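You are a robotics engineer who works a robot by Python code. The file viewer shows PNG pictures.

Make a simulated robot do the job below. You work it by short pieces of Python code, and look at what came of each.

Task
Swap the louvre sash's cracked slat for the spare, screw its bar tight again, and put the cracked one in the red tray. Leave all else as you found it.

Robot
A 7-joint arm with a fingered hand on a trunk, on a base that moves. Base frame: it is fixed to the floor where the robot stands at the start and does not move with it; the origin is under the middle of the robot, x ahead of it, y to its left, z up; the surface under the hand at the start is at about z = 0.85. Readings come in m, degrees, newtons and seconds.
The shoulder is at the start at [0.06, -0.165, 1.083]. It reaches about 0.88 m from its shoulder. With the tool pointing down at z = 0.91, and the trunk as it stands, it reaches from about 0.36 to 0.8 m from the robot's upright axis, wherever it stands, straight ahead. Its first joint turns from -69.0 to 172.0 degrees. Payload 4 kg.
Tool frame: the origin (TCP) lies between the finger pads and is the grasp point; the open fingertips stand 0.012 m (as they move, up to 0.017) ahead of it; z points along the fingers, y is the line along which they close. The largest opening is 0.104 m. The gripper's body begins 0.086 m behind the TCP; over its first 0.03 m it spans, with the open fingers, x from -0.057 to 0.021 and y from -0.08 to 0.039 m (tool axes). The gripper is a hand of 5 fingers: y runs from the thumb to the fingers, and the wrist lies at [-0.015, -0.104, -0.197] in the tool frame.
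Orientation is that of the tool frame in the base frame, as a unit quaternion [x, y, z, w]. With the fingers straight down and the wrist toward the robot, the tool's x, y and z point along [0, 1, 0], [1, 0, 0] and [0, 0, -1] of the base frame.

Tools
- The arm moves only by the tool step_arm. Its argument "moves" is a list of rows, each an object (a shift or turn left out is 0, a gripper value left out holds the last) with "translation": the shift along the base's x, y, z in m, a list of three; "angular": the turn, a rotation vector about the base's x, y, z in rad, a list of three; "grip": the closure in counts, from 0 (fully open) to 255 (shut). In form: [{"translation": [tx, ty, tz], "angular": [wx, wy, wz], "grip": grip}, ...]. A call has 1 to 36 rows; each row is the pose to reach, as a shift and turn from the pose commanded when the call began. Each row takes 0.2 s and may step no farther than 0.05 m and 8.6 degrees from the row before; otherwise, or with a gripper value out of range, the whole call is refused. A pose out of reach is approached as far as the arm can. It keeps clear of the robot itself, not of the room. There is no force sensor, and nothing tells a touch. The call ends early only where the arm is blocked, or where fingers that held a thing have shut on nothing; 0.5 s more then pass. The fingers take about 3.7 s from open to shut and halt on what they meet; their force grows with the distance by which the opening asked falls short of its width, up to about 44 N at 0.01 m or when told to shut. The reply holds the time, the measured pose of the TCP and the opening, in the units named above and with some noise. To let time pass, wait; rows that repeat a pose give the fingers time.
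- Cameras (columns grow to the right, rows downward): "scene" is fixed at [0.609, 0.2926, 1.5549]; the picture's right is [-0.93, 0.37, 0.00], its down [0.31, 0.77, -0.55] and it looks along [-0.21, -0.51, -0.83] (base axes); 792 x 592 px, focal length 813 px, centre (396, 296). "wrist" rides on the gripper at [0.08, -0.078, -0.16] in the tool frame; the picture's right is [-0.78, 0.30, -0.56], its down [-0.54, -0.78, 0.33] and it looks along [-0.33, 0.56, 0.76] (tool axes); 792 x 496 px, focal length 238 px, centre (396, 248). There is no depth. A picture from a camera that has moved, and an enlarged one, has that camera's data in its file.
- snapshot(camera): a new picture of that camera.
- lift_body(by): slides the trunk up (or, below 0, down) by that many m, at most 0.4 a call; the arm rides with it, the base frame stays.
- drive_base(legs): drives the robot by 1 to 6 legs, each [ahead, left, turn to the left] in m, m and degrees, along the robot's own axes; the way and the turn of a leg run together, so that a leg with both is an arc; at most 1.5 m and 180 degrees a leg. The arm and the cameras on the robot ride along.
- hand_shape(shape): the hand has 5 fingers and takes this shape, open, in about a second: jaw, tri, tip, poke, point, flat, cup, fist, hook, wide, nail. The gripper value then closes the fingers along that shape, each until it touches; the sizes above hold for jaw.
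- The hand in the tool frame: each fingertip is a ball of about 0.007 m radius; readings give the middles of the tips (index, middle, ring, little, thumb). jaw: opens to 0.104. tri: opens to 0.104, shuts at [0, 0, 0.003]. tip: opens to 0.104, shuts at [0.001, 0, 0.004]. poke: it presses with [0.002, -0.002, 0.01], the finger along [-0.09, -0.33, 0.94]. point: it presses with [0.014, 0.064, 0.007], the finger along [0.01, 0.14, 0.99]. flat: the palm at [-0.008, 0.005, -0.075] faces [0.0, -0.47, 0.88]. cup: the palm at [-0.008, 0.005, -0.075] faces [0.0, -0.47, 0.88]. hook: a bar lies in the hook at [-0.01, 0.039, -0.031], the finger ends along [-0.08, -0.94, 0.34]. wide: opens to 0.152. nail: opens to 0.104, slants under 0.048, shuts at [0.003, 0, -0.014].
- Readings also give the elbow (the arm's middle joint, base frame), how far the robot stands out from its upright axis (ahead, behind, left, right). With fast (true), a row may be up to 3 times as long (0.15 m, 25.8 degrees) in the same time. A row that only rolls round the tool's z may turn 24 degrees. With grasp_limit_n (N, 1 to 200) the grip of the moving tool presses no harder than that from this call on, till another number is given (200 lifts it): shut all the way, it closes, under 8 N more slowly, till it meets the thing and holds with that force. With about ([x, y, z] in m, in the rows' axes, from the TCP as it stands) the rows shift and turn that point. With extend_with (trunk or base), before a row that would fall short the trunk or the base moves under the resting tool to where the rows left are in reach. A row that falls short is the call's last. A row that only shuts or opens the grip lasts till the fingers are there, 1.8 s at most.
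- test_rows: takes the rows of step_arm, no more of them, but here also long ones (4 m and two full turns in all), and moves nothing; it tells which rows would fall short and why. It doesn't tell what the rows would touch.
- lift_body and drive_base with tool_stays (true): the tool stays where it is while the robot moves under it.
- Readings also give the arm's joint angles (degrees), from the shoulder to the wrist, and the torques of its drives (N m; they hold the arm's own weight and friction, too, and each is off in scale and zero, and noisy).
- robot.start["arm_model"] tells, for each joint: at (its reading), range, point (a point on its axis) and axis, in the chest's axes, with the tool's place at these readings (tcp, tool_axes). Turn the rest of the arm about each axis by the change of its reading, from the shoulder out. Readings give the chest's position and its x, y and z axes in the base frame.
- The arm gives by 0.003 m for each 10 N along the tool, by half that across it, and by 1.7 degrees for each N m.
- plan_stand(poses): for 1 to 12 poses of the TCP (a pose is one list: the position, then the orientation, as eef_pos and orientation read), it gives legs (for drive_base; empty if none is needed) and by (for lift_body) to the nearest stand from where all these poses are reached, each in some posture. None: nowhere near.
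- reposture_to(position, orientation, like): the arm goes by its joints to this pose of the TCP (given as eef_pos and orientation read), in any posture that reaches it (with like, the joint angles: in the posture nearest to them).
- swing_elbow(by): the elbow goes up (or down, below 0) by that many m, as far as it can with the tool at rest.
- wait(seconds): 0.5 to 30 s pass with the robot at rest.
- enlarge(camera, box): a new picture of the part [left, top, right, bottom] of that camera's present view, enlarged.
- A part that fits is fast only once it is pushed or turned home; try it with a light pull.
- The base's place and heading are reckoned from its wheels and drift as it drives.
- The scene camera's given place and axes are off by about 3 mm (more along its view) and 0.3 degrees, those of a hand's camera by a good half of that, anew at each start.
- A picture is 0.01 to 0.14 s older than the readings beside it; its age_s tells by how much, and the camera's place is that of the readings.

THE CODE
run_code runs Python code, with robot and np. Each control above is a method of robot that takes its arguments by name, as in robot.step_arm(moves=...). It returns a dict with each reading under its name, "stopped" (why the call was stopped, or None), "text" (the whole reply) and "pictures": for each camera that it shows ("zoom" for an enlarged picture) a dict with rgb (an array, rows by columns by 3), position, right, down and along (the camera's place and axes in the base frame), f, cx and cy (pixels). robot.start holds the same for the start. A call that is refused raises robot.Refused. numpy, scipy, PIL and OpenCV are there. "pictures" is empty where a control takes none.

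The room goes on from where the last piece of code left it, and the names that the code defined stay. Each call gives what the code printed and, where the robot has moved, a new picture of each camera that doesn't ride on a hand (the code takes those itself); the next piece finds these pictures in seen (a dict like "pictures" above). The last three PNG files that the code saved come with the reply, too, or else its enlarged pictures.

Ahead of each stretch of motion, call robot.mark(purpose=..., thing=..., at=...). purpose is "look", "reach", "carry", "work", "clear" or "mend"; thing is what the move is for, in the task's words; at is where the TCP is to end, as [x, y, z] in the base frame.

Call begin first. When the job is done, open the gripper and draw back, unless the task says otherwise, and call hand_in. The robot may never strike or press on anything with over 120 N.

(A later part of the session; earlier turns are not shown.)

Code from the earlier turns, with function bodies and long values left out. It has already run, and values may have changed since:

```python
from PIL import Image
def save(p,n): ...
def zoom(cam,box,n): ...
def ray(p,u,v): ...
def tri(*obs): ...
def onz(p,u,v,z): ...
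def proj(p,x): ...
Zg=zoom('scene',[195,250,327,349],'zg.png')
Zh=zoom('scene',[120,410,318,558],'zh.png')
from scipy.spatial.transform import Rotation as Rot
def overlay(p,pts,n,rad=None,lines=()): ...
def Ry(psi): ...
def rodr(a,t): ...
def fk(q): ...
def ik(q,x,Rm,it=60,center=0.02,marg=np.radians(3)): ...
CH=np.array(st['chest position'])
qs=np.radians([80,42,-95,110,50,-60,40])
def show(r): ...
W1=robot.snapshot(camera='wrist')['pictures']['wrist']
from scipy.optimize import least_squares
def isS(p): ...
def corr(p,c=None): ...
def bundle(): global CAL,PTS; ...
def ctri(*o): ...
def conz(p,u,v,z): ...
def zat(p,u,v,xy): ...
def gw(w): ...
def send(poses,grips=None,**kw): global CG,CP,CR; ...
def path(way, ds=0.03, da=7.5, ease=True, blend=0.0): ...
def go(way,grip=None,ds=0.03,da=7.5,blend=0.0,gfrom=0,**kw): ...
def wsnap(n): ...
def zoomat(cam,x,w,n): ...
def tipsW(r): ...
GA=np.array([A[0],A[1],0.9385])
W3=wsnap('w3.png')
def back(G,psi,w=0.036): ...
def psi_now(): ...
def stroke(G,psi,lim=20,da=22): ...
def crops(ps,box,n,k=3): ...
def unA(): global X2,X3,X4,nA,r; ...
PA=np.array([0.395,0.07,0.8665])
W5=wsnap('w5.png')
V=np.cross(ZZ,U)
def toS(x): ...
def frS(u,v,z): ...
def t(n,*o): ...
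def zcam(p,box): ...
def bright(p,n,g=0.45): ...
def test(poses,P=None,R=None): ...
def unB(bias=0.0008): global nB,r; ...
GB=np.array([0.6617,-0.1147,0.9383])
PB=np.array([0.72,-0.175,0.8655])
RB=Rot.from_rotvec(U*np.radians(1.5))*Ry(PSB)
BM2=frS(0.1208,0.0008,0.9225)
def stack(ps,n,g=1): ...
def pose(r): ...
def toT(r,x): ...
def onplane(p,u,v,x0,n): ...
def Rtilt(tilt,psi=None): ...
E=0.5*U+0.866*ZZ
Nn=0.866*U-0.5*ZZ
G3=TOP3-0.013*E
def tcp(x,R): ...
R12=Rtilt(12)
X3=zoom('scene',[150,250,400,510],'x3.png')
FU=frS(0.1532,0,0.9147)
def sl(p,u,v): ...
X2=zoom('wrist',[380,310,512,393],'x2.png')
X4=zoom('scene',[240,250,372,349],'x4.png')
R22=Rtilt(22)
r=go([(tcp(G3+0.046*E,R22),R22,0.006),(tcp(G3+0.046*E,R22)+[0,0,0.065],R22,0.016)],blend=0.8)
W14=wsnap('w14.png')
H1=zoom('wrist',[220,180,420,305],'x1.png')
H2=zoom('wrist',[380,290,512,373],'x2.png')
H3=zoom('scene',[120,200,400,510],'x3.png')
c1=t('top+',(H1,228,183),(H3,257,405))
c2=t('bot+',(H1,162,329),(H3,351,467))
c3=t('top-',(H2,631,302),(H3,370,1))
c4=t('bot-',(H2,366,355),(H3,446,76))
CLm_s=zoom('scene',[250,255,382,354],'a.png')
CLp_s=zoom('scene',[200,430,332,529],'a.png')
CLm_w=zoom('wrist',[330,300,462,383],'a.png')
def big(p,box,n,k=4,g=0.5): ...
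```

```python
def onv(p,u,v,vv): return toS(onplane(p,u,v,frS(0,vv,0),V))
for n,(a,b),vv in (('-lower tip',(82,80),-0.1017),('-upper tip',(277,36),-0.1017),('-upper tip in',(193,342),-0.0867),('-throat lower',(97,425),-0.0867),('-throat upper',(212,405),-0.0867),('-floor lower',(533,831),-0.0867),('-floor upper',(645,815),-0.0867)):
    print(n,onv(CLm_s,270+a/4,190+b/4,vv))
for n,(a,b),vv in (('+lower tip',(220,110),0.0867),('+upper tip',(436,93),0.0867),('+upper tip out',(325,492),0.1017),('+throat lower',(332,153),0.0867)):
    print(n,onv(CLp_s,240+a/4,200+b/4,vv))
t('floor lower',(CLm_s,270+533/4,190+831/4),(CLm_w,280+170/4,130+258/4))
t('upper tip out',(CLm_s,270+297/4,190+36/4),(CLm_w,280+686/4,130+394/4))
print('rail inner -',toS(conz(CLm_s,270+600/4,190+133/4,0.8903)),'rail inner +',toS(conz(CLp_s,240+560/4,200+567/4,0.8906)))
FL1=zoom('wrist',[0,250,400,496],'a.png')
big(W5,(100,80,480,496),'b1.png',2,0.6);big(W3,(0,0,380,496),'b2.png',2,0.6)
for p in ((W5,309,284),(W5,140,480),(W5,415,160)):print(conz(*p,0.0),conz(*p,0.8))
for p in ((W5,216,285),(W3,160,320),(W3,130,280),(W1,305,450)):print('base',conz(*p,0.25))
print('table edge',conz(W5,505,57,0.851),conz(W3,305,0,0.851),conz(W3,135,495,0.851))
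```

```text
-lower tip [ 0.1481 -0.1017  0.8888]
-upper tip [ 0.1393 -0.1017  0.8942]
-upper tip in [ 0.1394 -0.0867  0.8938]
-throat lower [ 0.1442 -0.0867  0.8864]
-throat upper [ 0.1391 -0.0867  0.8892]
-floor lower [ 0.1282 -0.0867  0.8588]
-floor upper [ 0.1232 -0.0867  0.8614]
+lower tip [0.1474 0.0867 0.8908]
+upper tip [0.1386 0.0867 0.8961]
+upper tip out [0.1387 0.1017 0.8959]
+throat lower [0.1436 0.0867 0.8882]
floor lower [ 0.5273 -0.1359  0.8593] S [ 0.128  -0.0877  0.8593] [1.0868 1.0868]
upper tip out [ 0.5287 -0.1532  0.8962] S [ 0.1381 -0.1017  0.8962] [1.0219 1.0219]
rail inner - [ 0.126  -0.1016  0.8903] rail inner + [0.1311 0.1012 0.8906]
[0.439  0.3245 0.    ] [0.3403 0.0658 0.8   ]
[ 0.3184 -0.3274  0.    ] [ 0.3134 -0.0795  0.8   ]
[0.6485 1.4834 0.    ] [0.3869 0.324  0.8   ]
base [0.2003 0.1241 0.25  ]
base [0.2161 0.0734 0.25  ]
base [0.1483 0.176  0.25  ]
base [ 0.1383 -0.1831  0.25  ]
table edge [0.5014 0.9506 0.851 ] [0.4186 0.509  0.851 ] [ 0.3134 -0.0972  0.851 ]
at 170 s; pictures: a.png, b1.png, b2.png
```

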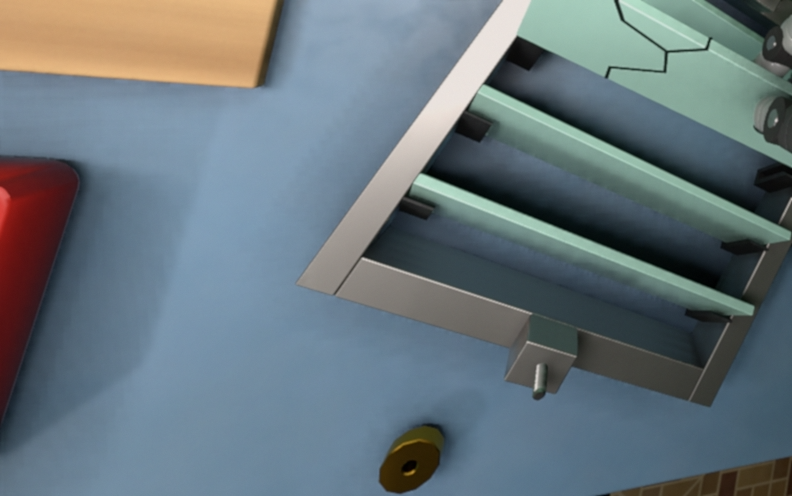

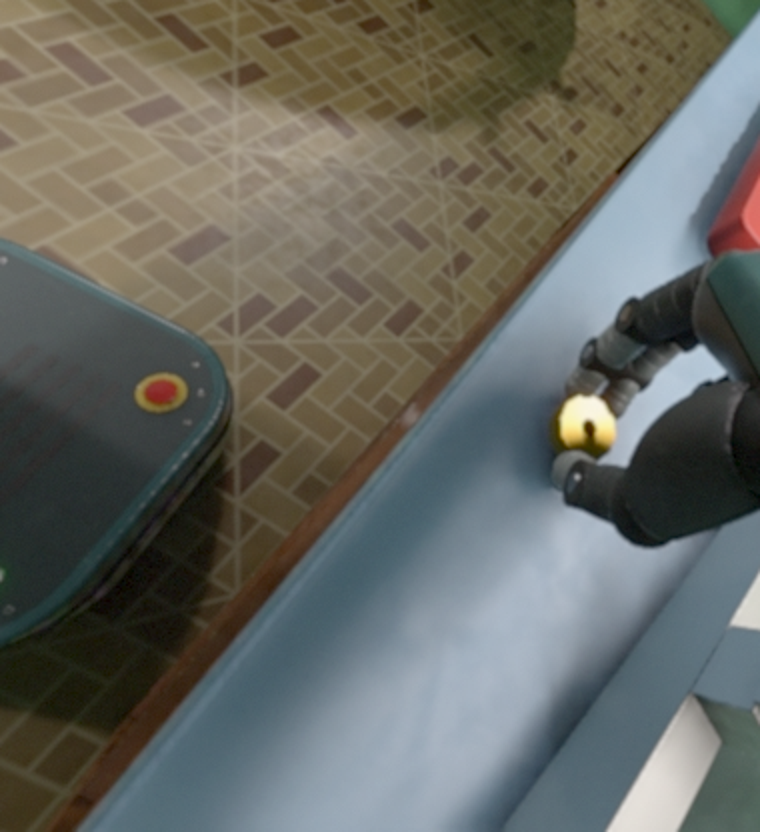

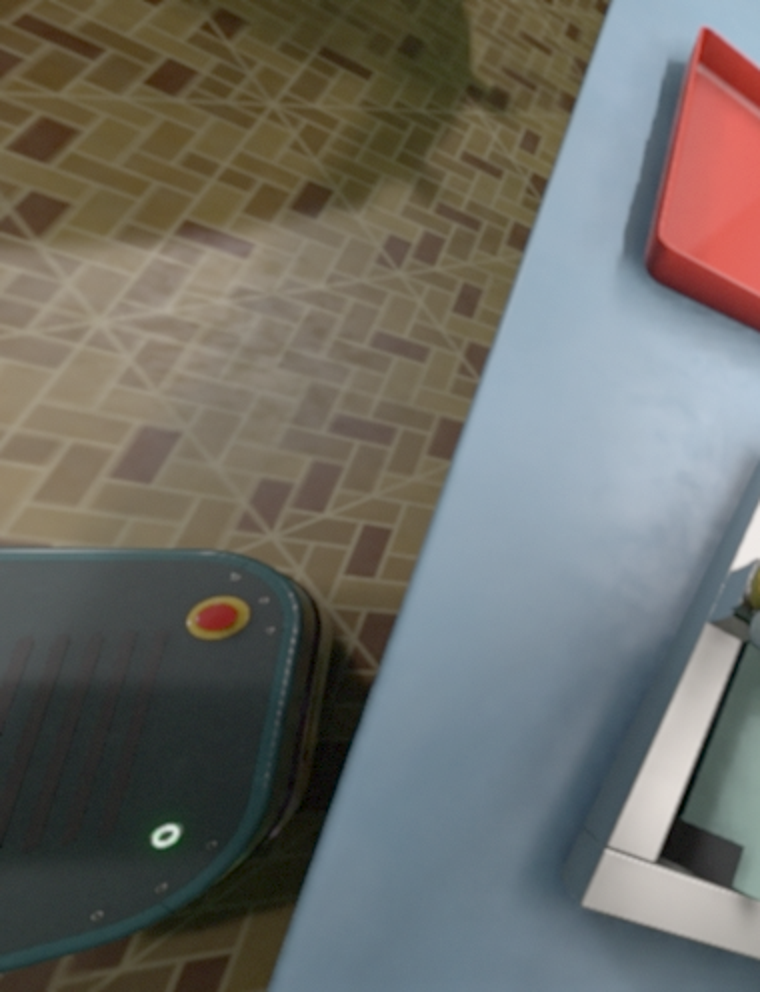

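```python
qn=np.radians(r['joint angles'])
def rng_at(N,ch):
    q,e,pts=ik(qs,N-ch,Ry(0).as_matrix(),it=80);out={}
    for sg in (1,-1):
        qq=q.copy()
        for a in range(0,sg*200,sg*10):
            qq,e,pts=ik(qq,N-ch,Ry(a).as_matrix(),it=25,marg=np.radians(1))
            if e>0.001:break
            out[a]=np.degrees(qq[3])
    return (min(out),max(out),round(max(out.values()))) if out else None
for b in ((0.045,0.26),(0.05,0.30),(0.06,0.34)):
  for lift in (0,0.08):
    ch=CH+[b[0],b[1],lift];print(b,lift)
    for n,x,R in (('tray45',[0.51,0.345,0.89],Rtilt(42,-10.5)),('trayup',[0.52,0.345,0.98],Rtilt(35,-10.5)),('spare',[0.823,0.261,0.91],Rtilt(-6,-8)),('spareup',[0.82,0.261,1.0],Rtilt(-6,-8)),('ins',tcp(G3,R12),R12),('insup',tcp(G3+0.06*E,R22),Rtilt(28)),('bar',BM2,RB),('nB',PB,Ry(15)),('nA',PA,Ry(60)),('nA',PA,Ry(120))):
        q,e,pts=ik(qn,np.array(x)-ch,R.as_matrix(),it=100);print('   ',n,np.degrees(q).round(),round(e,4),pts[3]+ch)
    print('   A',rng_at(GA,ch),'B',rng_at(GB,ch))
```

```text
(0.045, 0.26) 0
    tray45 [ 97.  15. -95.  86. 102. -87.  81.] 0.0 [0.4363 0.0253 1.1226]
    trayup [109.  15. -95.  86. 106. -90.  81.] 0.0 [0.4216 0.0293 1.1912]
    spare [ 89.   8. -84.  50.  51. -66.  56.] 0.0 [0.4446 0.0673 1.0788]
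    spareup [ 98.   7. -84.  47.  59. -71.  51.] 0.0 [0.4419 0.074  1.1308]
    ins [ 94.  68. -89. 101.  70. -83.  64.] 0.0 [ 0.2533 -0.2112  1.0947]
    insup [103.  57. -94.  74.  88. -93.  48.] 0.0 [ 0.3034 -0.1779  1.1291]
    bar [ 80.  75. -72.  91. 114. -70. -46.] 0.0 [ 0.2134 -0.2274  1.0721]
    nB [ 78.  57. -71.  55.  92. -58. -22.] 0.0 [ 0.3051 -0.1781  1.048 ]
    nA [ 78.  91. -83. 137.  97. -51. -18.] 0.0 [ 0.1207 -0.2449  1.0843]
    nA [ 75.  73. -77. 119. 122. -82. -77.] 0.0 [ 0.2195 -0.2246  1.0599]
   A (-110, 160, 139) B (-120, 90, 91)
(0.045, 0.26) 0.08
    tray45 [ 87.  15. -96.  86.  93. -84.  81.] 0.0 [0.4383 0.0266 1.1449]
    trayup [100.  15. -96.  89.  98. -86.  84.] 0.0 [0.4338 0.0248 1.2192]
    spare [ 81.   7. -84.  48.  44. -61.  58.] 0.0 [0.4411 0.072  1.1124]
    spareup [ 90.   9. -85.  51.  52. -67.  56.] 0.0 [0.4444 0.0642 1.1648]
    ins [ 81.  67. -86. 100.  63. -76.  68.] 0.0 [ 0.2529 -0.2109  1.1433]
    insup [ 91.  58. -90.  77.  84. -86.  50.] 0.0 [ 0.3008 -0.1835  1.1701]
    bar [ 69.  74. -72.  91. 114. -61. -51.] 0.0 [ 0.2103 -0.227   1.1309]
    nB [ 68.  54. -68.  51.  93. -51. -26.] 0.0 [ 0.3073 -0.1695  1.0931]
    nA [ 63.  88. -84. 134.  85. -39. -19.] 0.0 [ 0.1355 -0.2437  1.1515]
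    nA [ 64.  71. -78. 116. 114. -75. -83.] 0.0 [ 0.2211 -0.2208  1.1128]
   A (-100, 190, 140) B (-140, 90, 91)
(0.05, 0.3) 0
    tray45 [ 97.  22. -96.  92. 102. -87.  80.] 0.0 [0.4309 0.0278 1.1243]
    trayup [110.  21. -96.  92. 106. -90.  80.] 0.0 [0.4162 0.0316 1.1918]
    spare [ 89.  15. -85.  56.  52. -66.  56.] 0.0 [0.4441 0.0681 1.0778]
    spareup [ 97.  14. -85.  54.  59. -71.  51.] 0.0 [0.4421 0.074  1.1298]
    ins [ 92.  71. -87.  98.  70. -82.  58.] 0.0 [ 0.2382 -0.1802  1.091 ]
    insup [102.  59. -93.  71.  87. -93.  42.] 0.0 [ 0.2978 -0.146   1.1252]
    bar [ 80.  77. -72.  87. 117. -73. -52.] 0.0 [ 0.2071 -0.191   1.074 ]
    nB [ 77.  56. -68.  46.  95. -61. -30.] 0.0 [ 0.3132 -0.1357  1.0472]
    nA [ 79.  97. -84. 134. 105. -52. -29.] 0.0 [ 0.0896 -0.2046  1.0909]
    nA [ 76.  78. -78. 117. 124. -85. -84.] 0.0 [ 0.1957 -0.194   1.0681]
   A (-60, 150, 138) B (-120, 80, 88)
(0.05, 0.3) 0.08
    tray45 [ 87.  22. -96.  91.  92. -84.  80.] 0.0 [0.4333 0.029  1.147 ]
    trayup [100.  22. -97.  95.  97. -86.  83.] 0.0 [0.4282 0.027  1.2199]
    spare [ 80.  14. -84.  54.  45. -61.  58.] 0.0 [0.4408 0.0723 1.1114]
    spareup [ 90.  15. -85.  57.  53. -67.  56.] 0.0 [0.4435 0.0653 1.1639]
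    ins [ 80.  71. -85.  98.  64. -73.  62.] 0.0 [ 0.2376 -0.1799  1.1443]
    insup [ 91.  61. -88.  73.  84. -86.  44.] 0.0 [ 0.294  -0.1514  1.1679]
    bar [ 68.  76. -71.  86. 117. -64. -58.] 0.0 [ 0.2046 -0.1906  1.134 ]
    nB [ 68.  53. -64.  42.  96. -54. -35.] 0.0 [ 0.317  -0.1253  1.0909]
    nA [ 63.  94. -86. 131.  96. -39. -32.] 0.0 [ 0.1095 -0.2053  1.167 ]
    nA [ 64.  76. -79. 114. 117. -77. -90.] 0.0 [ 0.2006 -0.1908  1.1253]
   A (-110, 190, 139) B (-150, 80, 88)
(0.06, 0.34) 0
    tray45 [ 98.  29. -97.  98. 102. -87.  79.] 0.0 [0.4256 0.0302 1.125 ]
    trayup [110.  28. -96.  98. 106. -90.  79.] 0.0 [0.411  0.0339 1.191 ]
    spare [ 88.  22. -85.  63.  52. -66.  55.] 0.0 [0.4436 0.0688 1.0769]
    spareup [ 97.  21. -85.  61.  60. -72.  51.] 0.0 [0.4423 0.074  1.1286]
    ins [ 91.  75. -85.  96.  71. -80.  52.] 0.0 [ 0.2266 -0.1482  1.0884]
    insup [102.  62. -92.  68.  87. -93.  36.] 0.0 [ 0.2955 -0.1143  1.1216]
    bar [ 80.  79. -73.  82. 119. -76. -58.] 0.0 [ 0.2051 -0.1544  1.0765]
    nB [ 78.  55. -65.  38.  96. -64. -39.] 0.0 [ 0.3278 -0.0923  1.0483]
    nA [ 82. 103. -87. 131. 111. -54. -40.] 0.0 [ 0.0655 -0.1607  1.0938]
    nA [ 77.  84. -80. 115. 125. -88. -90.] 0.0 [ 0.1759 -0.1606  1.0756]
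   A (-60, 130, 137) B (-130, 70, 86)
(0.06, 0.34) 0.08
    tray45 [ 87.  28. -96.  97.  92. -84.  79.] 0.0 [0.4285 0.0313 1.1482]
    trayup [101.  29. -97. 101.  97. -86.  82.] 0.0 [0.4228 0.0291 1.2195]
    spare [ 80.  21. -84.  61.  45. -61.  58.] 0.0 [0.4406 0.0726 1.1108]
    spareup [ 89.  22. -85.  64.  53. -67.  56.] 0.0 [0.4429 0.0663 1.163 ]
    ins [ 79.  75. -84.  96.  66. -71.  56.] 0.0 [ 0.226  -0.1479  1.1464]
    insup [ 90.  63. -87.  70.  84. -85.  38.] 0.0 [ 0.2907 -0.1196  1.1662]
    bar [ 68.  78. -71.  82. 121. -67. -65.] 0.0 [ 0.2032 -0.154   1.1381]
    nB [ 69.  51. -59.  32.  97. -58. -45.] 0.0 [ 0.3348 -0.0791  1.0916]
    nA [ 66.  99. -89. 128. 106. -40. -46.] 0.0 [ 0.0893 -0.1635  1.1794]
    nA [ 64.  82. -80. 112. 119. -79. -97.] 0.0 [ 0.1842 -0.1582  1.1381]
   A (-70, 180, 137) B (-140, 70, 86)
at 170 s; pictures: none, as the robot has not moved
```

```python
robot.mark(purpose='carry',thing='cracked slat',at=[0.51,0.345,0.895])
r0=r
r=robot.drive_base(legs=[[0.042,0.23,0]]);show(r);print(r['text'])
W15=wsnap('w15.png')
```

```text
t 172.0 pos [0.6521, 0.142, 1.011] psi -31.3 z [-0.3216  0.191  -0.9274] w 0.0002 stopped None
  q [116.1, 26.3, -106.7, 75.0, 98.7, -88.5, 76.6] tau [19.81, -0.01, 7.59, -2.9, -0.41, 0.01, 0.04] elbow [0.3848, -0.0718, 1.2159] chest [0.0452, 0.2264, 1.082]
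t: 172.0
eef_pos: [0.6521, 0.142, 1.011]
orientation: [0.855, 0.481, -0.095, -0.165]
gripper_width: 0.0002
shape: tri
fingertips: [[0.0099, 0.0056, 0.0042], [-0.0076, 0.0073, 0.0036], [-0.0249, -0.0052, -0.0644], [-0.0369, -0.0062, -0.0704], [0.0001, -0.0077, 0.0024]]
joint angles: [116.1, 26.3, -106.7, 75.0, 98.7, -88.5, 76.6]
joint torques: [19.81, -0.01, 7.59, -2.9, -0.41, 0.01, 0.04]
elbow: [0.3848, -0.0718, 1.2159]
trunk travel left (down, up): [-0.578, 0.332]
robot x, y, heading: [0.0392, 0.2278, -0.1]
stands out: [0.679, 0.24, 0.24, 0.378]
chest position: [0.0452, 0.2264, 1.082]
chest axes: [[1.0, -0.0034, -0.0034], [0.0034, 1.0, 0.0017], [0.0034, -0.0017, 1.0]]
at 172 s; pictures: scene, w15.png
```

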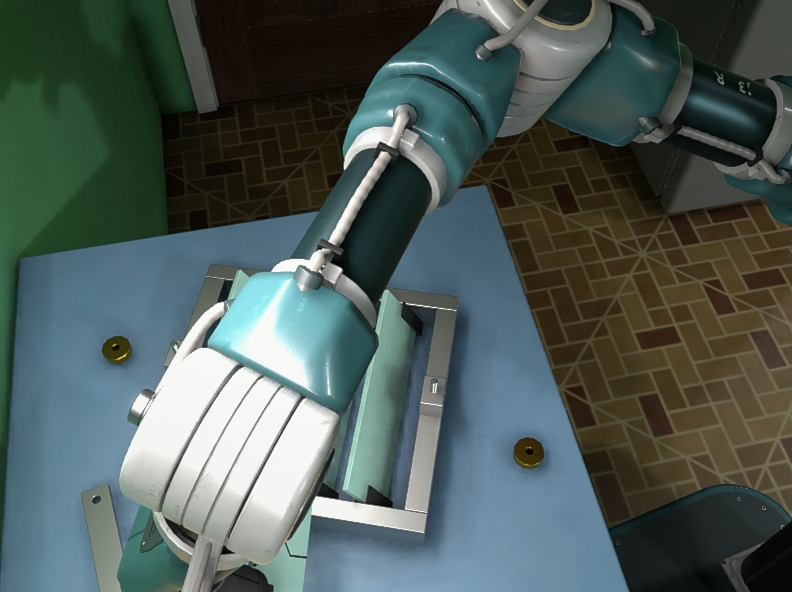

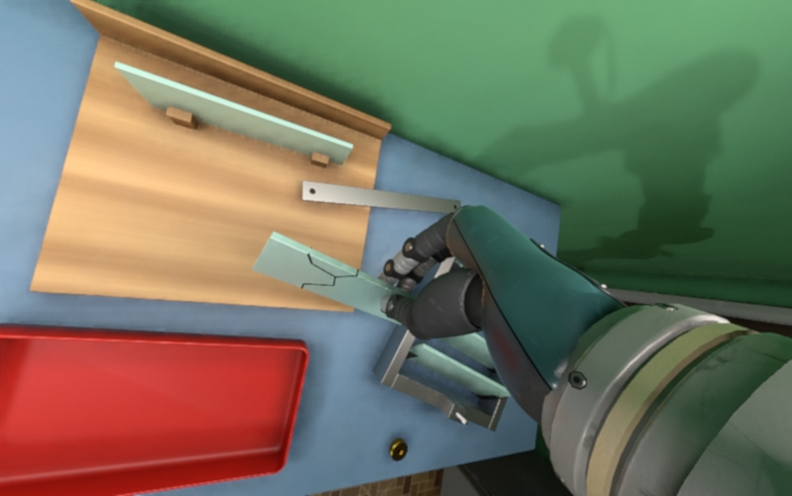

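```python
CP,CR=pose(r)
H1=zoom('wrist',[220,180,420,305],'a.png');H2=zoom('wrist',[350,250,482,333],'a.png');J1=zoom('wrist',[350,340,550,465],'a.png');J2=zoom('wrist',[280,110,480,235],'a.png');J3=zoom('wrist',[60,20,260,145],'a.png');J4=zoom('wrist',[100,300,400,488],'a.png')
stack([H1,H2],'s1.png',0.8);stack([J1,J2],'s2.png',0.8);stack([J3,J4],'s3.png',0.8)
```

```text
at 172 s; pictures: s1.png, s2.png, s3.png
```

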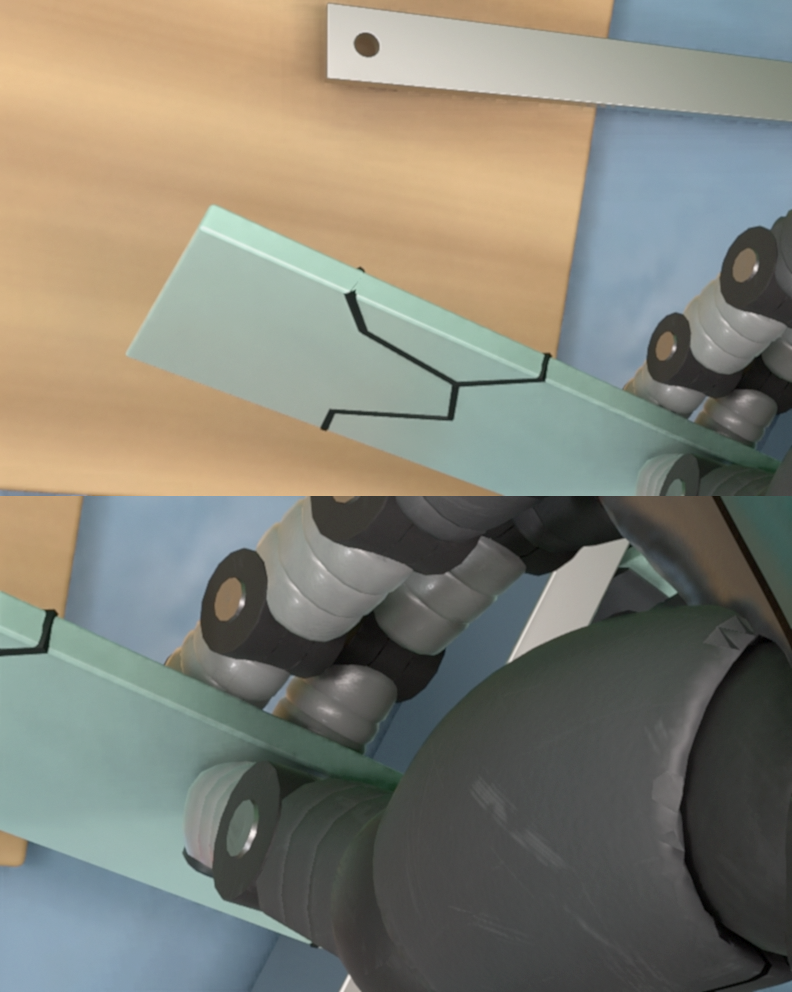

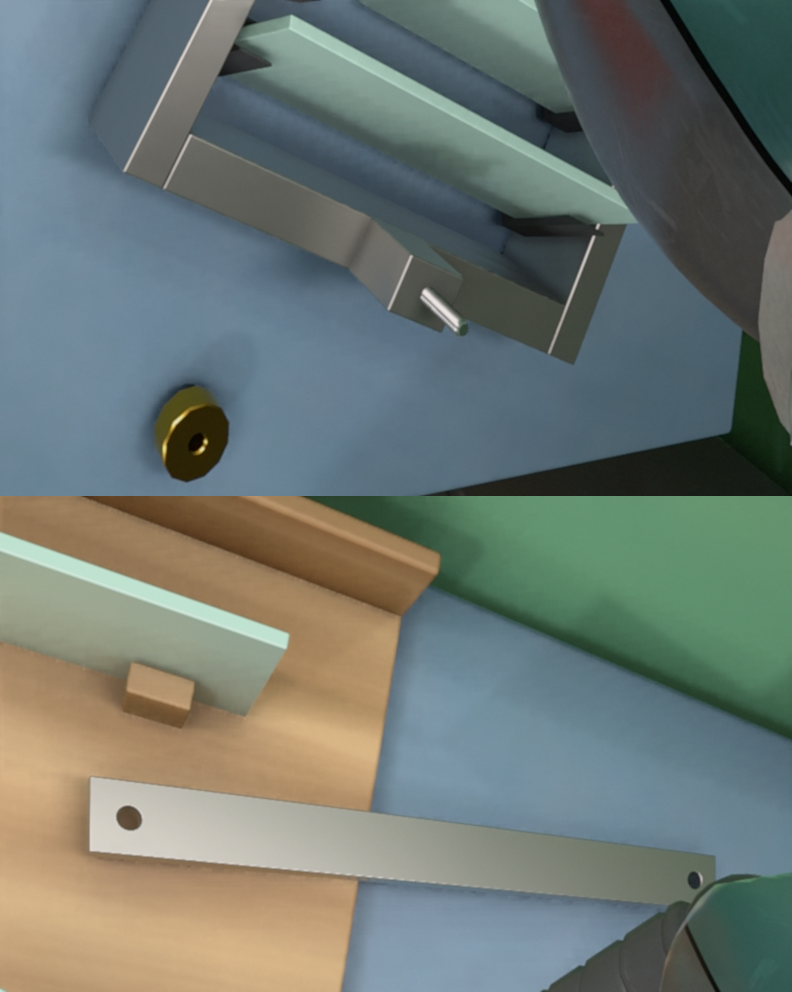

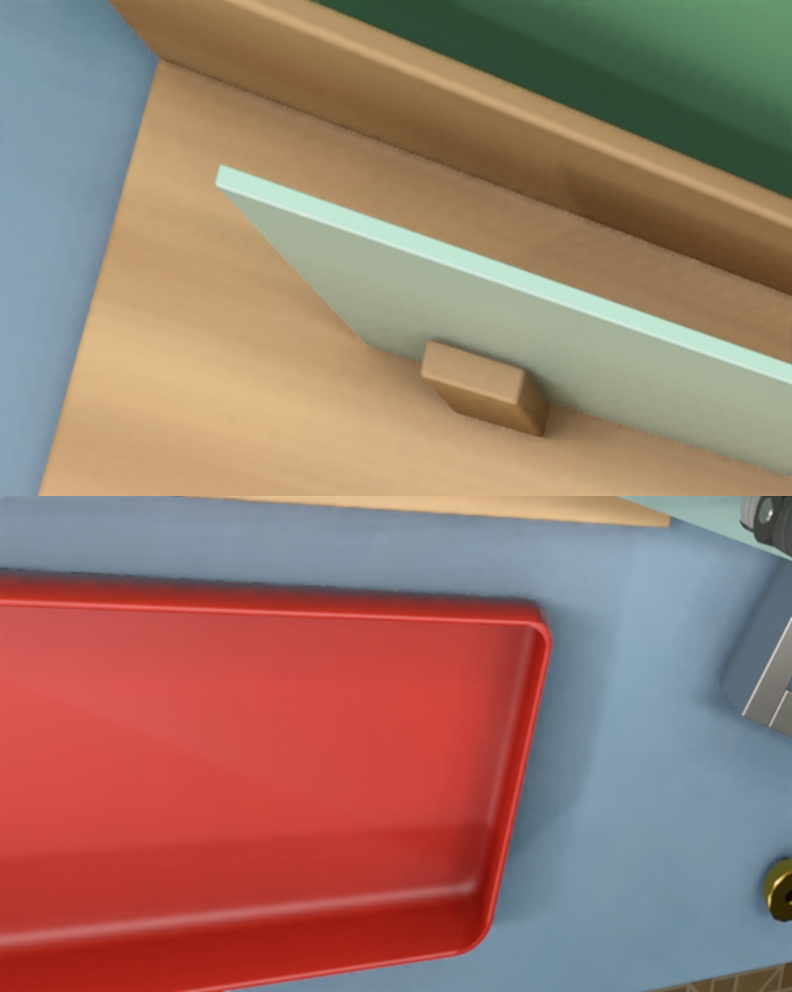

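```python
for n,(p,u,v,z),w in (('fr_pn',(J1,123,171,0.8908),PTS['fr_pn']),('fr_mn',(J1,574,365,0.8908),PTS['fr_mn']),('studA',(J1,463,329,0.9358),PTS['studA']),('nutA',(J1,198,443,0.866),np.array([0.3943,0.0703,0.866])),('in_pn',(J1,191,134,0.8908),PTS['in_pn']),('brd',(J4,669,31,0.8585),PTS['brd']),('brd2',(J2,400,119,0.8585),np.array([0.8593,0.1053,0.8585]))):
    x=conz(p,u,v,z);print(n,x,x-w)
print('spare',conz(J2,287,152,0.919),conz(J3,217,184,0.919),conz(J2,246,220,0.859),conz(J3,369,345,0.859))
for p in ((J4,530,127),(J4,0,105),(W15,0,336),(J4,548,160),(J4,492,420),(J4,455,455),(J4,200,494)):print('tray rim',conz(*p,0.886))
def fit_slat(r,pts,lines,ymid=-0.0005,yw=0.001):
    # slat frame: x along length (=tool x), y normal (0 = thumb-side face), z from the top edge down
    P,R=pose(r)
    def W(x,X): return P+R.apply(x[:3]+Rot.from_rotvec(x[3:]).apply(X))
    def res(x):
        o=[]
        for X,p,u,v in pts:o+=list((proj(corr(p),W(x,X))-[u,v])/1.5)
        for X1_,X2_,p,u,v in lines:
            a,b=proj(corr(p),W(x,X1_)),proj(corr(p),W(x,X2_));d=(b-a)/np.linalg.norm(b-a);o.append((d[0]*(v-a[1])-d[1]*(u-a[0]))/1.0)
        c=Rot.from_rotvec(x[3:]).inv().apply(np.array([0,ymid,0.0035])-x[:3]);o.append((c[1]-0.0025)/yw)
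        return o
    s=least_squares(res,[0,-0.003,-0.009,0,0,0],x_scale=[.001]*3+[.01]*3)
    c=Rot.from_rotvec(s.x[3:]).inv().apply(np.array([0,ymid,0.0035])-s.x[:3])
    sd=np.sqrt(np.diag(np.linalg.inv(s.jac.T@s.jac)))
    print('slat in hand',s.x[:3],np.degrees(s.x[3:]),'pinch at',c,'res',np.round(s.fun,1),'sd',sd[:3],np.degrees(sd[3:]))
    return s.x[:3],Rot.from_rotvec(s.x[3:])
TE=([0.1,0,0],[-0.1,0,0]);BE=([0.1,0,0.06],[-0.1,0,0.06])
slP,slR=fit_slat(r,[([0.1,0,0],H1,200,229),([0.1,0,0.06],H1,125,355),([0.0503,0,0.015],H1,456,384),([0.0443,0,0.030],H1,451,418),([0.0703,0,0.0103],H1,363,331)],[(*BE,H2,280,437),(*TE,H2,300,270)])
```

```text
fr_pn [0.5134 0.1066 0.8908] [-0.0008 -0.0045 -0.0001]
fr_mn [ 0.3914 -0.096   0.8908] [-0.0024 -0.0045 -0.0002]
studA [0.4618 0.0014 0.9358] [-0.0004 -0.0037  0.    ]
nutA [0.3924 0.0658 0.866 ] [-0.0019 -0.0045  0.    ]
in_pn [0.5209 0.0817 0.8908] [-0.001  -0.0051 -0.    ]
brd [0.6026 0.1372 0.8585] [-0.0015 -0.0046 -0.    ]
brd2 [0.854  0.0998 0.8585] [-0.0053 -0.0055  0.    ]
spare [0.8063 0.1565 0.919 ] [0.8365 0.3552 0.919 ] [0.8063 0.1567 0.859 ] [0.8364 0.3551 0.859 ]
tray rim [0.5723 0.2063 0.886 ]
tray rim [0.6046 0.3744 0.886 ]
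tray rim [0.6152 0.4312 0.886 ]
tray rim [0.5563 0.1985 0.886 ]
tray rim [0.4481 0.2192 0.886 ]
tray rim [0.4382 0.2333 0.886 ]
tray rim [0.4538 0.3178 0.886 ]
slat in hand [-0.0015 -0.0026 -0.0101] [ 4.6603  2.7972 -8.6582] pinch at [0.0004 0.0034 0.0134] res [ 0.2  0.2  0.2 -0.5 -0.1  0.1 -0.4 -0.3 -0.2  0.7 -0.2  0.5  0.9] sd [0.0001 0.0004 0.0008] [0.2243 0.2818 0.1448]
at 172 s; pictures: none, as the robot has not moved
```

```python
def hand_for(Rs,Xw,Xs):
    # hand pose so that slat has orientation Rs and its point Xs lies at Xw
    R=Rs*slR.inv();return np.array(Xw)-R.apply(slP+slR.apply(Xs)),R
TC=np.array([0.528,0.341,0]);Ta=np.array([np.cos(np.radians(-10.7)),np.sin(np.radians(-10.7)),0])
Rs=Rtilt(50,-10.7)
Pt,Rt=hand_for(Rs,TC-0.050*Ta+[0,0,0.855],[0,0.005,0.06]);print(Pt,Rt.as_matrix())
Rmid=Rot.from_rotvec((Rt*CR.inv()).as_rotvec()*0.85)*CR
way=[(np.array([Pt[0]+0.01,Pt[1]-0.015,0.985]),Rmid),(Pt+[0,0,0.045],Rt,0.018)]
print(test([w[:2] for w in way]+[(Pt,Rt)])['text'])
r=go(way,ds=0.025,da=6,blend=1.2);print(r['fingertips'])
W16=wsnap('w16.png');H1=zoom('wrist',[220,180,420,305],'a.png');H2=zoom('wrist',[380,290,512,373],'a.png');stack([H1,H2],'s1.png',0.8)
```

```text
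[0.5158 0.3438 0.8883] [[ 0.2476  0.6585 -0.7107]
 [ 0.9581 -0.2754  0.0786]
 [-0.1439 -0.7004 -0.6991]]
every row is in reach
fingertips at the last pose, as now bent (base frame): [[0.519, 0.352, 0.88], [0.516, 0.334, 0.88], [0.553, 0.316, 0.94], [0.553, 0.304, 0.947], [0.509, 0.346, 0.891]]
t 175.8 pos [0.5167, 0.3431, 0.9322] psi -22.5 z [-0.7077  0.0857 -0.7013] w 0.0002 stopped None
  q [105.0, 3.9, -101.4, 72.0, 113.8, -94.2, 80.9] tau [19.36, 2.36, 7.54, -1.74, 0.07, -0.22, 0.02] elbow [0.4316, 0.0602, 1.1659] chest [0.0441, 0.2277, 1.0833]
[[0.0087, 0.0059, 0.004], [-0.0087, 0.0076, 0.0037], [-0.0249, -0.0052, -0.0644], [-0.0369, -0.0062, -0.0704], [0.0001, -0.0077, 0.0024]]
at 176 s; pictures: scene, w16.png, a.png, s1.png
```

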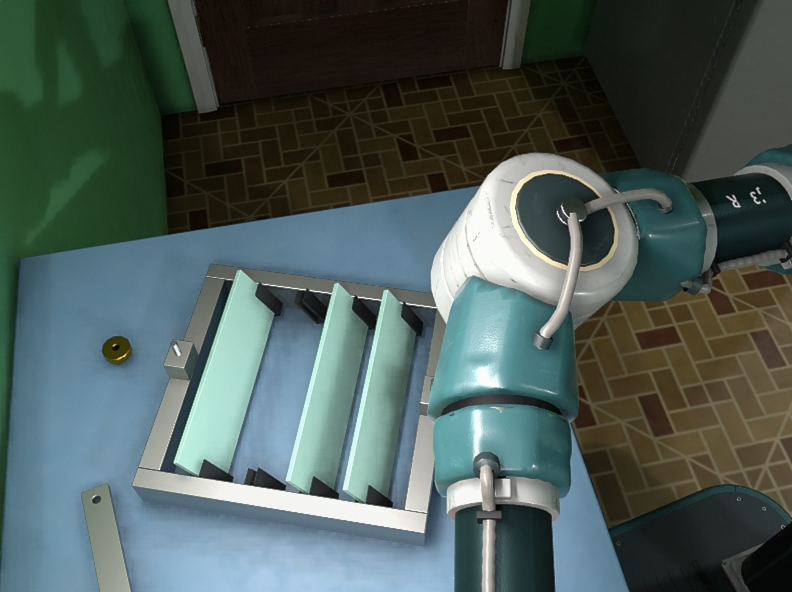

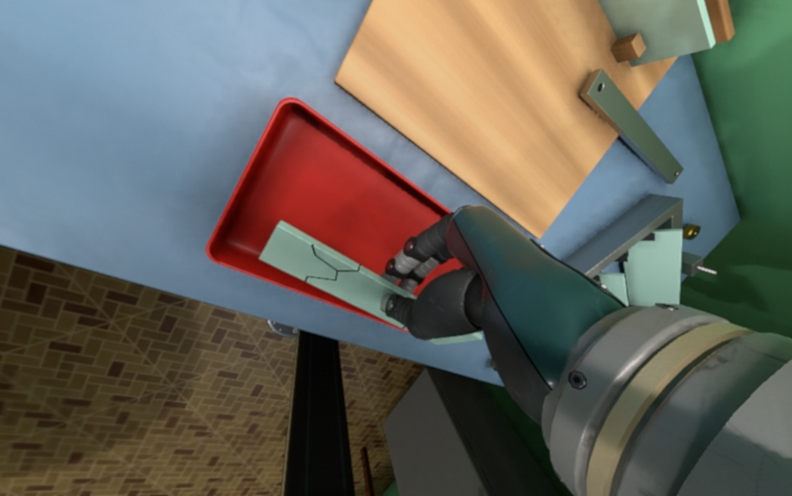

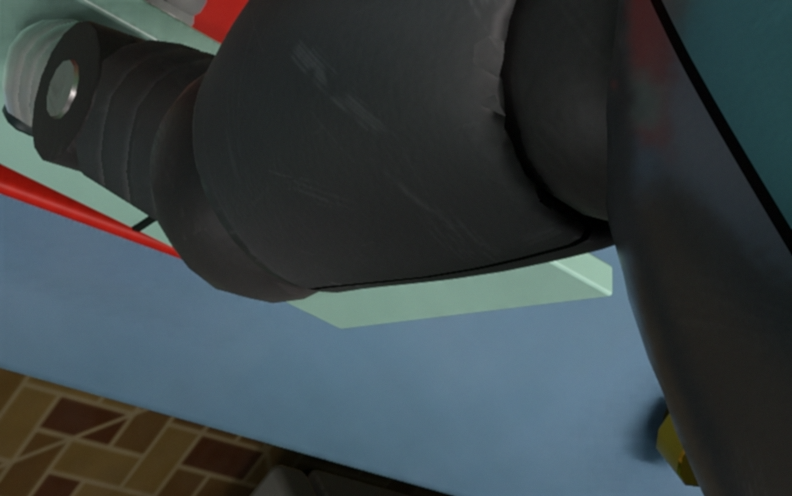

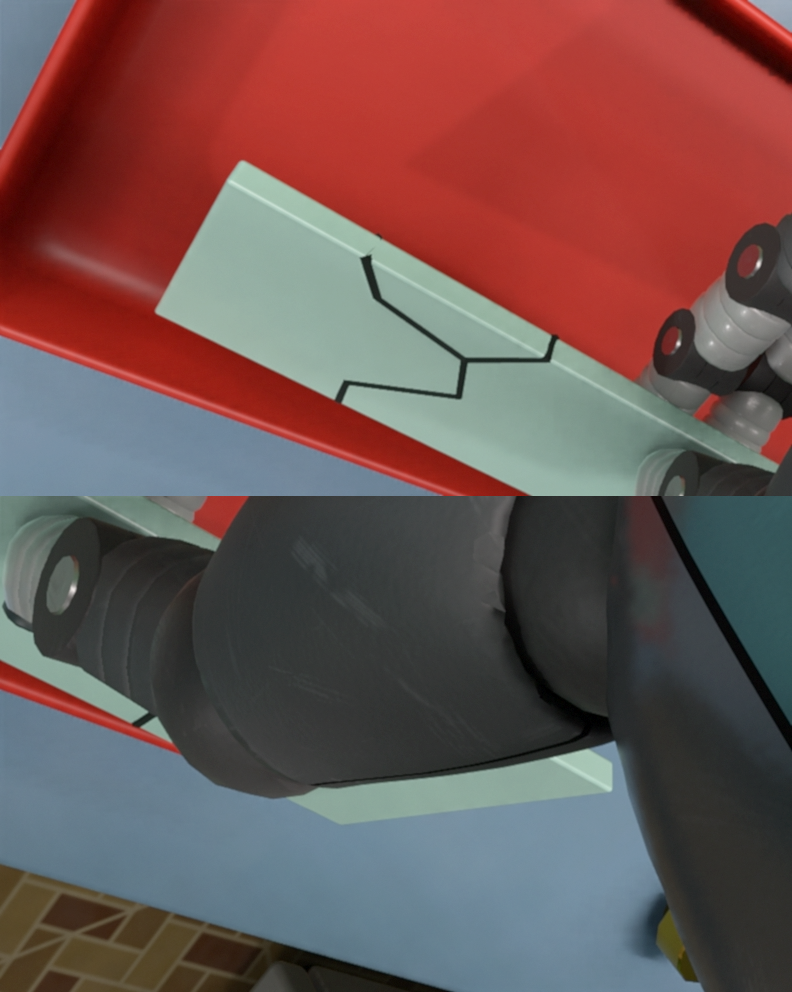

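```python
slP,slR=fit_slat(r,[([0.1,0,0],H1,228,180),([0.1,0,0.06],H1,155,312),([-0.1,0,0],H2,613,295),([-0.1,0,0.06],H2,341,328)],[])
for p in ((W16,288,100),(W16,209,252),(W16,440,209),(W16,380,320)):print('tray rim',conz(*p,0.886),(conz(*p,0.886)-TC)@Ta)
Pt,Rt=hand_for(Rs,TC-0.050*Ta+[0,0,0.855],[0,0.005,0.06]);print(Pt,np.degrees((Rt*CR.inv()).as_rotvec()))
H1b=zoom('wrist',[220,180,420,305],'a.png');print(np.abs(H1b['rgb'].astype(float)-H1['rgb']).mean())
```

```text
slat in hand [ 0.0003 -0.0021 -0.0093] [ 4.3576  1.6169 -3.2573] pinch at [-0.0008  0.0025  0.0126] res [-0.1  0.1  0.1 -0.   0.2 -0.1 -0.3  0.1  0. ] sd [0.0002 0.0003 0.0005] [0.2599 0.2546 0.1408]
tray rim [0.6183 0.4579 0.886 ] 0.06705728675415641
tray rim [0.4927 0.4829 0.886 ] -0.06104373877511206
tray rim [0.5909 0.3128 0.886 ] 0.06708444222224898
tray rim [0.4573 0.3207 0.886 ] -0.06574226431019625
[0.5157 0.3426 0.8894] [ 4.7787 -0.544   2.7401]
5.438514004290214
at 176 s; pictures: a.png
```

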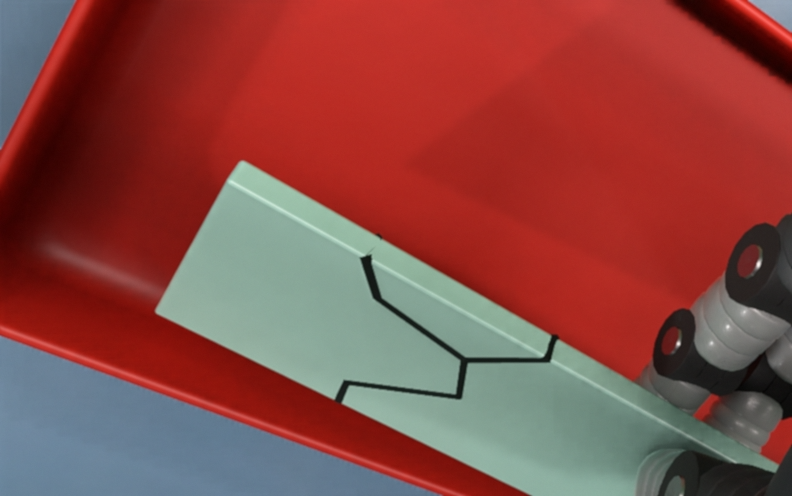

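```python
r=go([(Pt+[0,0,0.012],Rt,0.01),(Pt,Rt,0.005)],da=2);print(r['fingertips'])
H1=zoom('wrist',[200,150,500,338],'a.png')
r=send([(CP,CR)],[gw(0.026)]);print(r['fingertips'],tipsW(r))
H2=zoom('wrist',[200,150,500,338],'b.png')
```

```text
t 177.7 pos [0.516, 0.3418, 0.8897] psi -15.3 z [-0.7091  0.1058 -0.6971] w 0.0002 stopped None
  q [101.1, 6.6, -102.8, 75.6, 111.4, -86.9, 77.9] tau [19.75, 0.61, 7.94, -1.65, 0.16, -0.19, 0.09] elbow [0.4328, 0.0415, 1.143] chest [0.045, 0.2269, 1.0819]
[[0.0087, 0.0059, 0.004], [-0.0087, 0.0076, 0.0037], [-0.0249, -0.0052, -0.0644], [-0.0369, -0.0062, -0.0704], [0.0001, -0.0077, 0.0024]]
t 180.2 pos [0.5161, 0.3426, 0.8888] psi -15.3 z [-0.7091  0.1058 -0.6971] w 0.025 stopped None
  q [101.1, 6.5, -102.7, 75.6, 111.4, -87.0, 77.9] tau [19.71, 1.04, 7.83, -1.47, 0.08, -0.14, 0.05] elbow [0.4328, 0.0415, 1.143] chest [0.045, 0.2269, 1.0819]
[[0.0085, 0.0191, 0.0034], [-0.009, 0.021, 0.0044], [-0.0246, -0.0072, -0.0561], [-0.0373, -0.0075, -0.0612], [-0.0001, -0.0213, 0.0035]] [array([0.5283, 0.3477, 0.8723]), array([0.5253, 0.3304, 0.8713]), array([0.546 , 0.314 , 0.9345]), array([0.5468, 0.3011, 0.939 ]), array([0.4992, 0.3468, 0.9016])]
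at 180 s; pictures: scene, a.png, b.png
```

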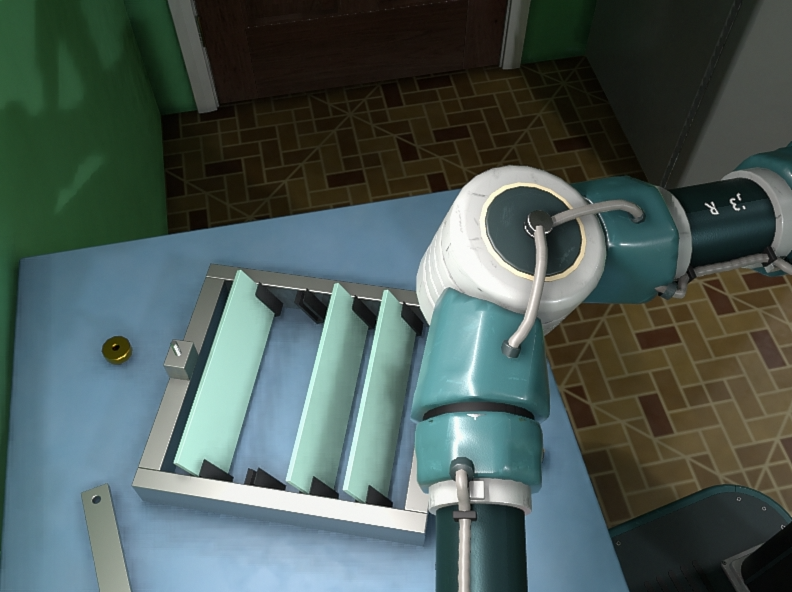

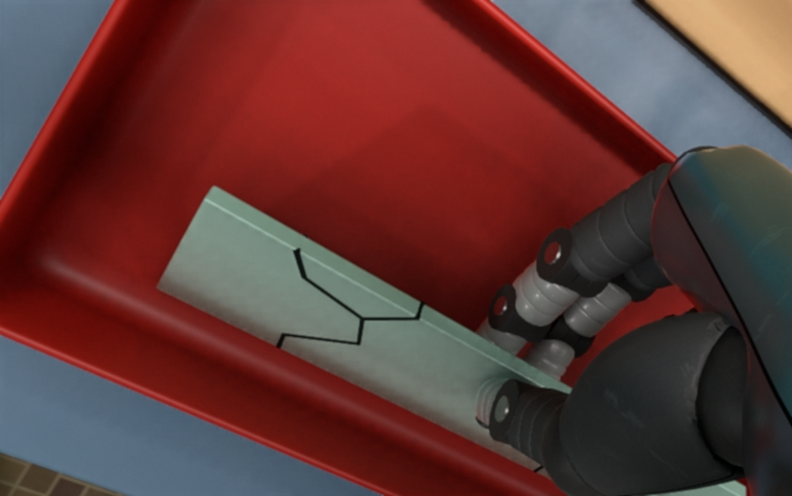

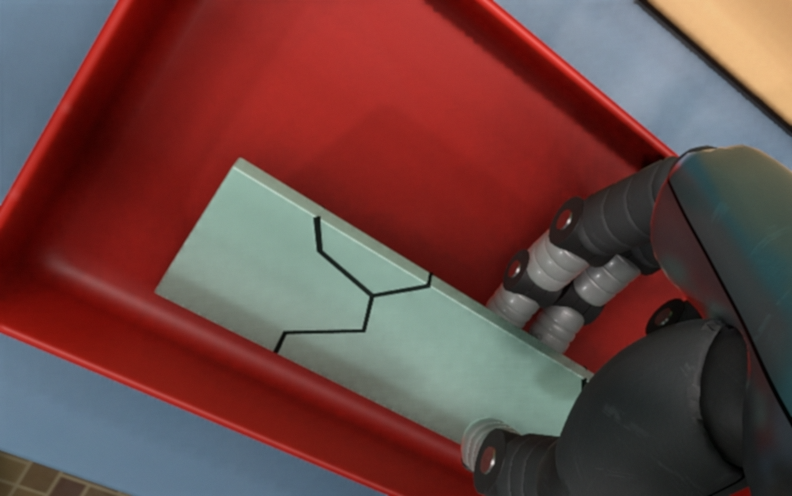

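```python
FB=np.array([0,0.02,0.004]);fb=CP+CR.apply(FB);print((fb-TC)@Ta,fb)
R1=Rtilt(31,-10.7);R2=Rtilt(18,-10.7)
p1=fb+0.007*Ta+[0,0,-0.005]-R1.apply(FB);p2=fb+0.020*Ta+[0,0,-0.007]-R2.apply(FB)
robot.mark(purpose='clear',thing='cracked slat',at=p2.tolist())
r=go([(p1,R1),(p2,R2)],ds=0.004,da=4.5)
H2=zoom('wrist',[200,150,500,338],'b.png');W17=wsnap('w17.png')
```

```text
-0.0013105913659313862 [0.5264 0.3393 0.8724]
t 182.2 pos [0.5282, 0.3387, 0.8743] psi -10.5 z [-0.3046  0.0603 -0.9506] w 0.0262 stopped None
  q [108.8, 8.8, -109.3, 96.8, 87.6, -74.1, 98.3] tau [18.13, 1.51, 7.22, -2.05, -0.53, -0.02, 0.09] elbow [0.4223, 0.029, 1.1864] chest [0.0446, 0.2278, 1.0837]
at 182 s; pictures: scene, b.png, w17.png
```

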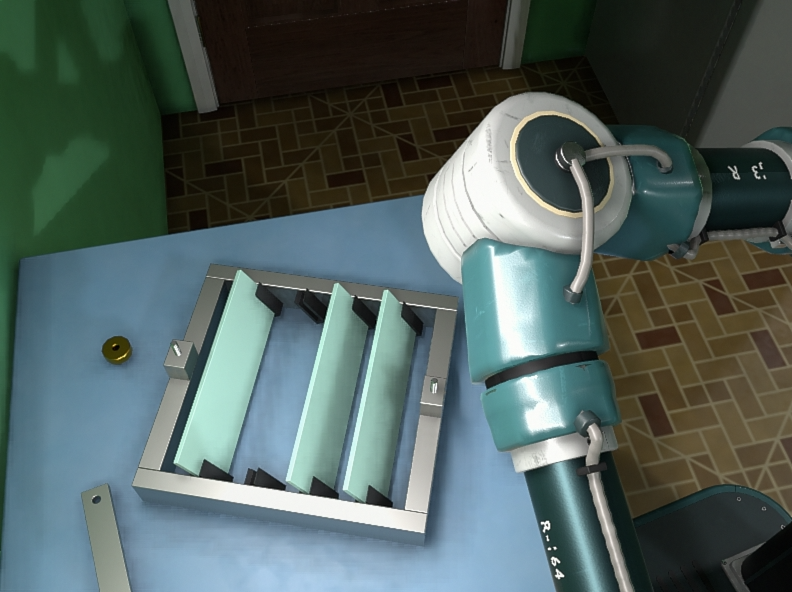

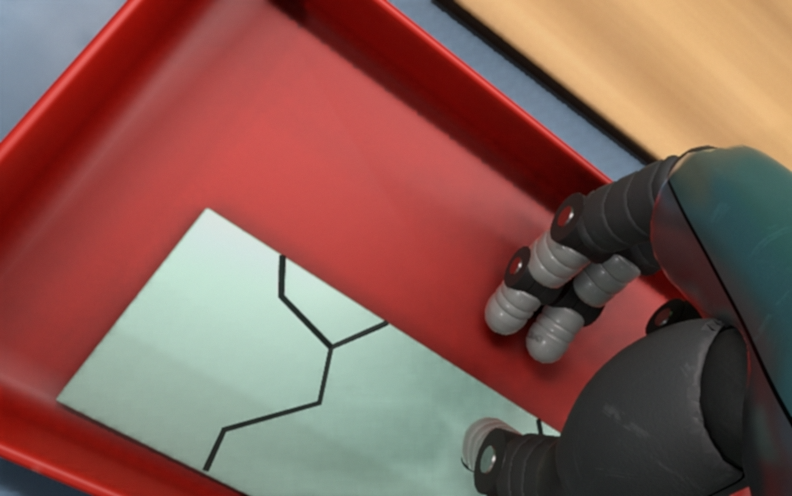

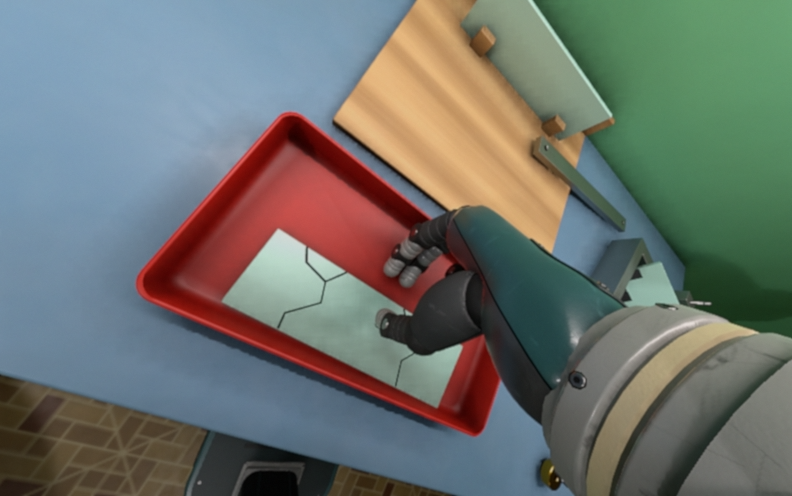

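```python
SPG=np.array([0.8239,0.2555,0.905]);RS=Rtilt(-6,-8.6)
way=[(CP+[-0.004,0,0.045],Rtilt(14,-10.7),0.02),([0.60,0.325,0.965],Rtilt(8,-10)),(tcp(SPG,RS)+[-0.012,0.003,0.055],RS),(tcp(SPG,RS)+[0,0,0.03],RS,0.012)]
print(test([w[:2] for w in way]+[(tcp(SPG,RS),RS),(tcp(SPG,RS)+[0,0,0.06],RS)])['text'])
robot.mark(purpose='reach',thing='spare slat',at=tcp(SPG,RS).tolist())
r=go(way,grip=gw(0.017),gfrom=3,blend=1.0);print(r['fingertips'],tipsW(r))
W18=wsnap('w18.png');H1=zoom('wrist',[200,180,400,305],'a.png');H2=zoom('wrist',[370,290,502,373],'a.png');stack([H1,H2],'s1.png',0.8)
```

```text
every row is in reach
fingertips at the last pose, as now bent (base frame): [[0.847, 0.261, 0.966], [0.843, 0.243, 0.966], [0.808, 0.232, 1.022], [0.805, 0.221, 1.029], [0.804, 0.258, 0.963]]
t 185.9 pos [0.8247, 0.2558, 0.9377] psi -8.4 z [ 0.0982 -0.0128 -0.9951] w 0.0178 stopped None
  q [101.5, 1.3, -110.1, 43.2, 76.5, -58.5, 59.0] tau [23.07, 1.31, 4.59, -2.46, -0.7, 0.41, 0.08] elbow [0.435, 0.0723, 1.1424] chest [0.0447, 0.2279, 1.0833]
[[0.0066, 0.0159, 0.0042], [-0.0086, 0.0164, 0.0029], [-0.0246, -0.0072, -0.0561], [-0.0357, -0.0082, -0.062], [0.0005, -0.0163, 0.0032]] [array([0.8417, 0.26  , 0.9351]), array([0.8399, 0.2449, 0.9364]), array([0.8085, 0.2332, 0.9928]), array([0.8054, 0.2225, 0.9985]), array([0.809 , 0.2586, 0.9329])]
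at 186 s; pictures: scene, w18.png, a.png, s1.png
```

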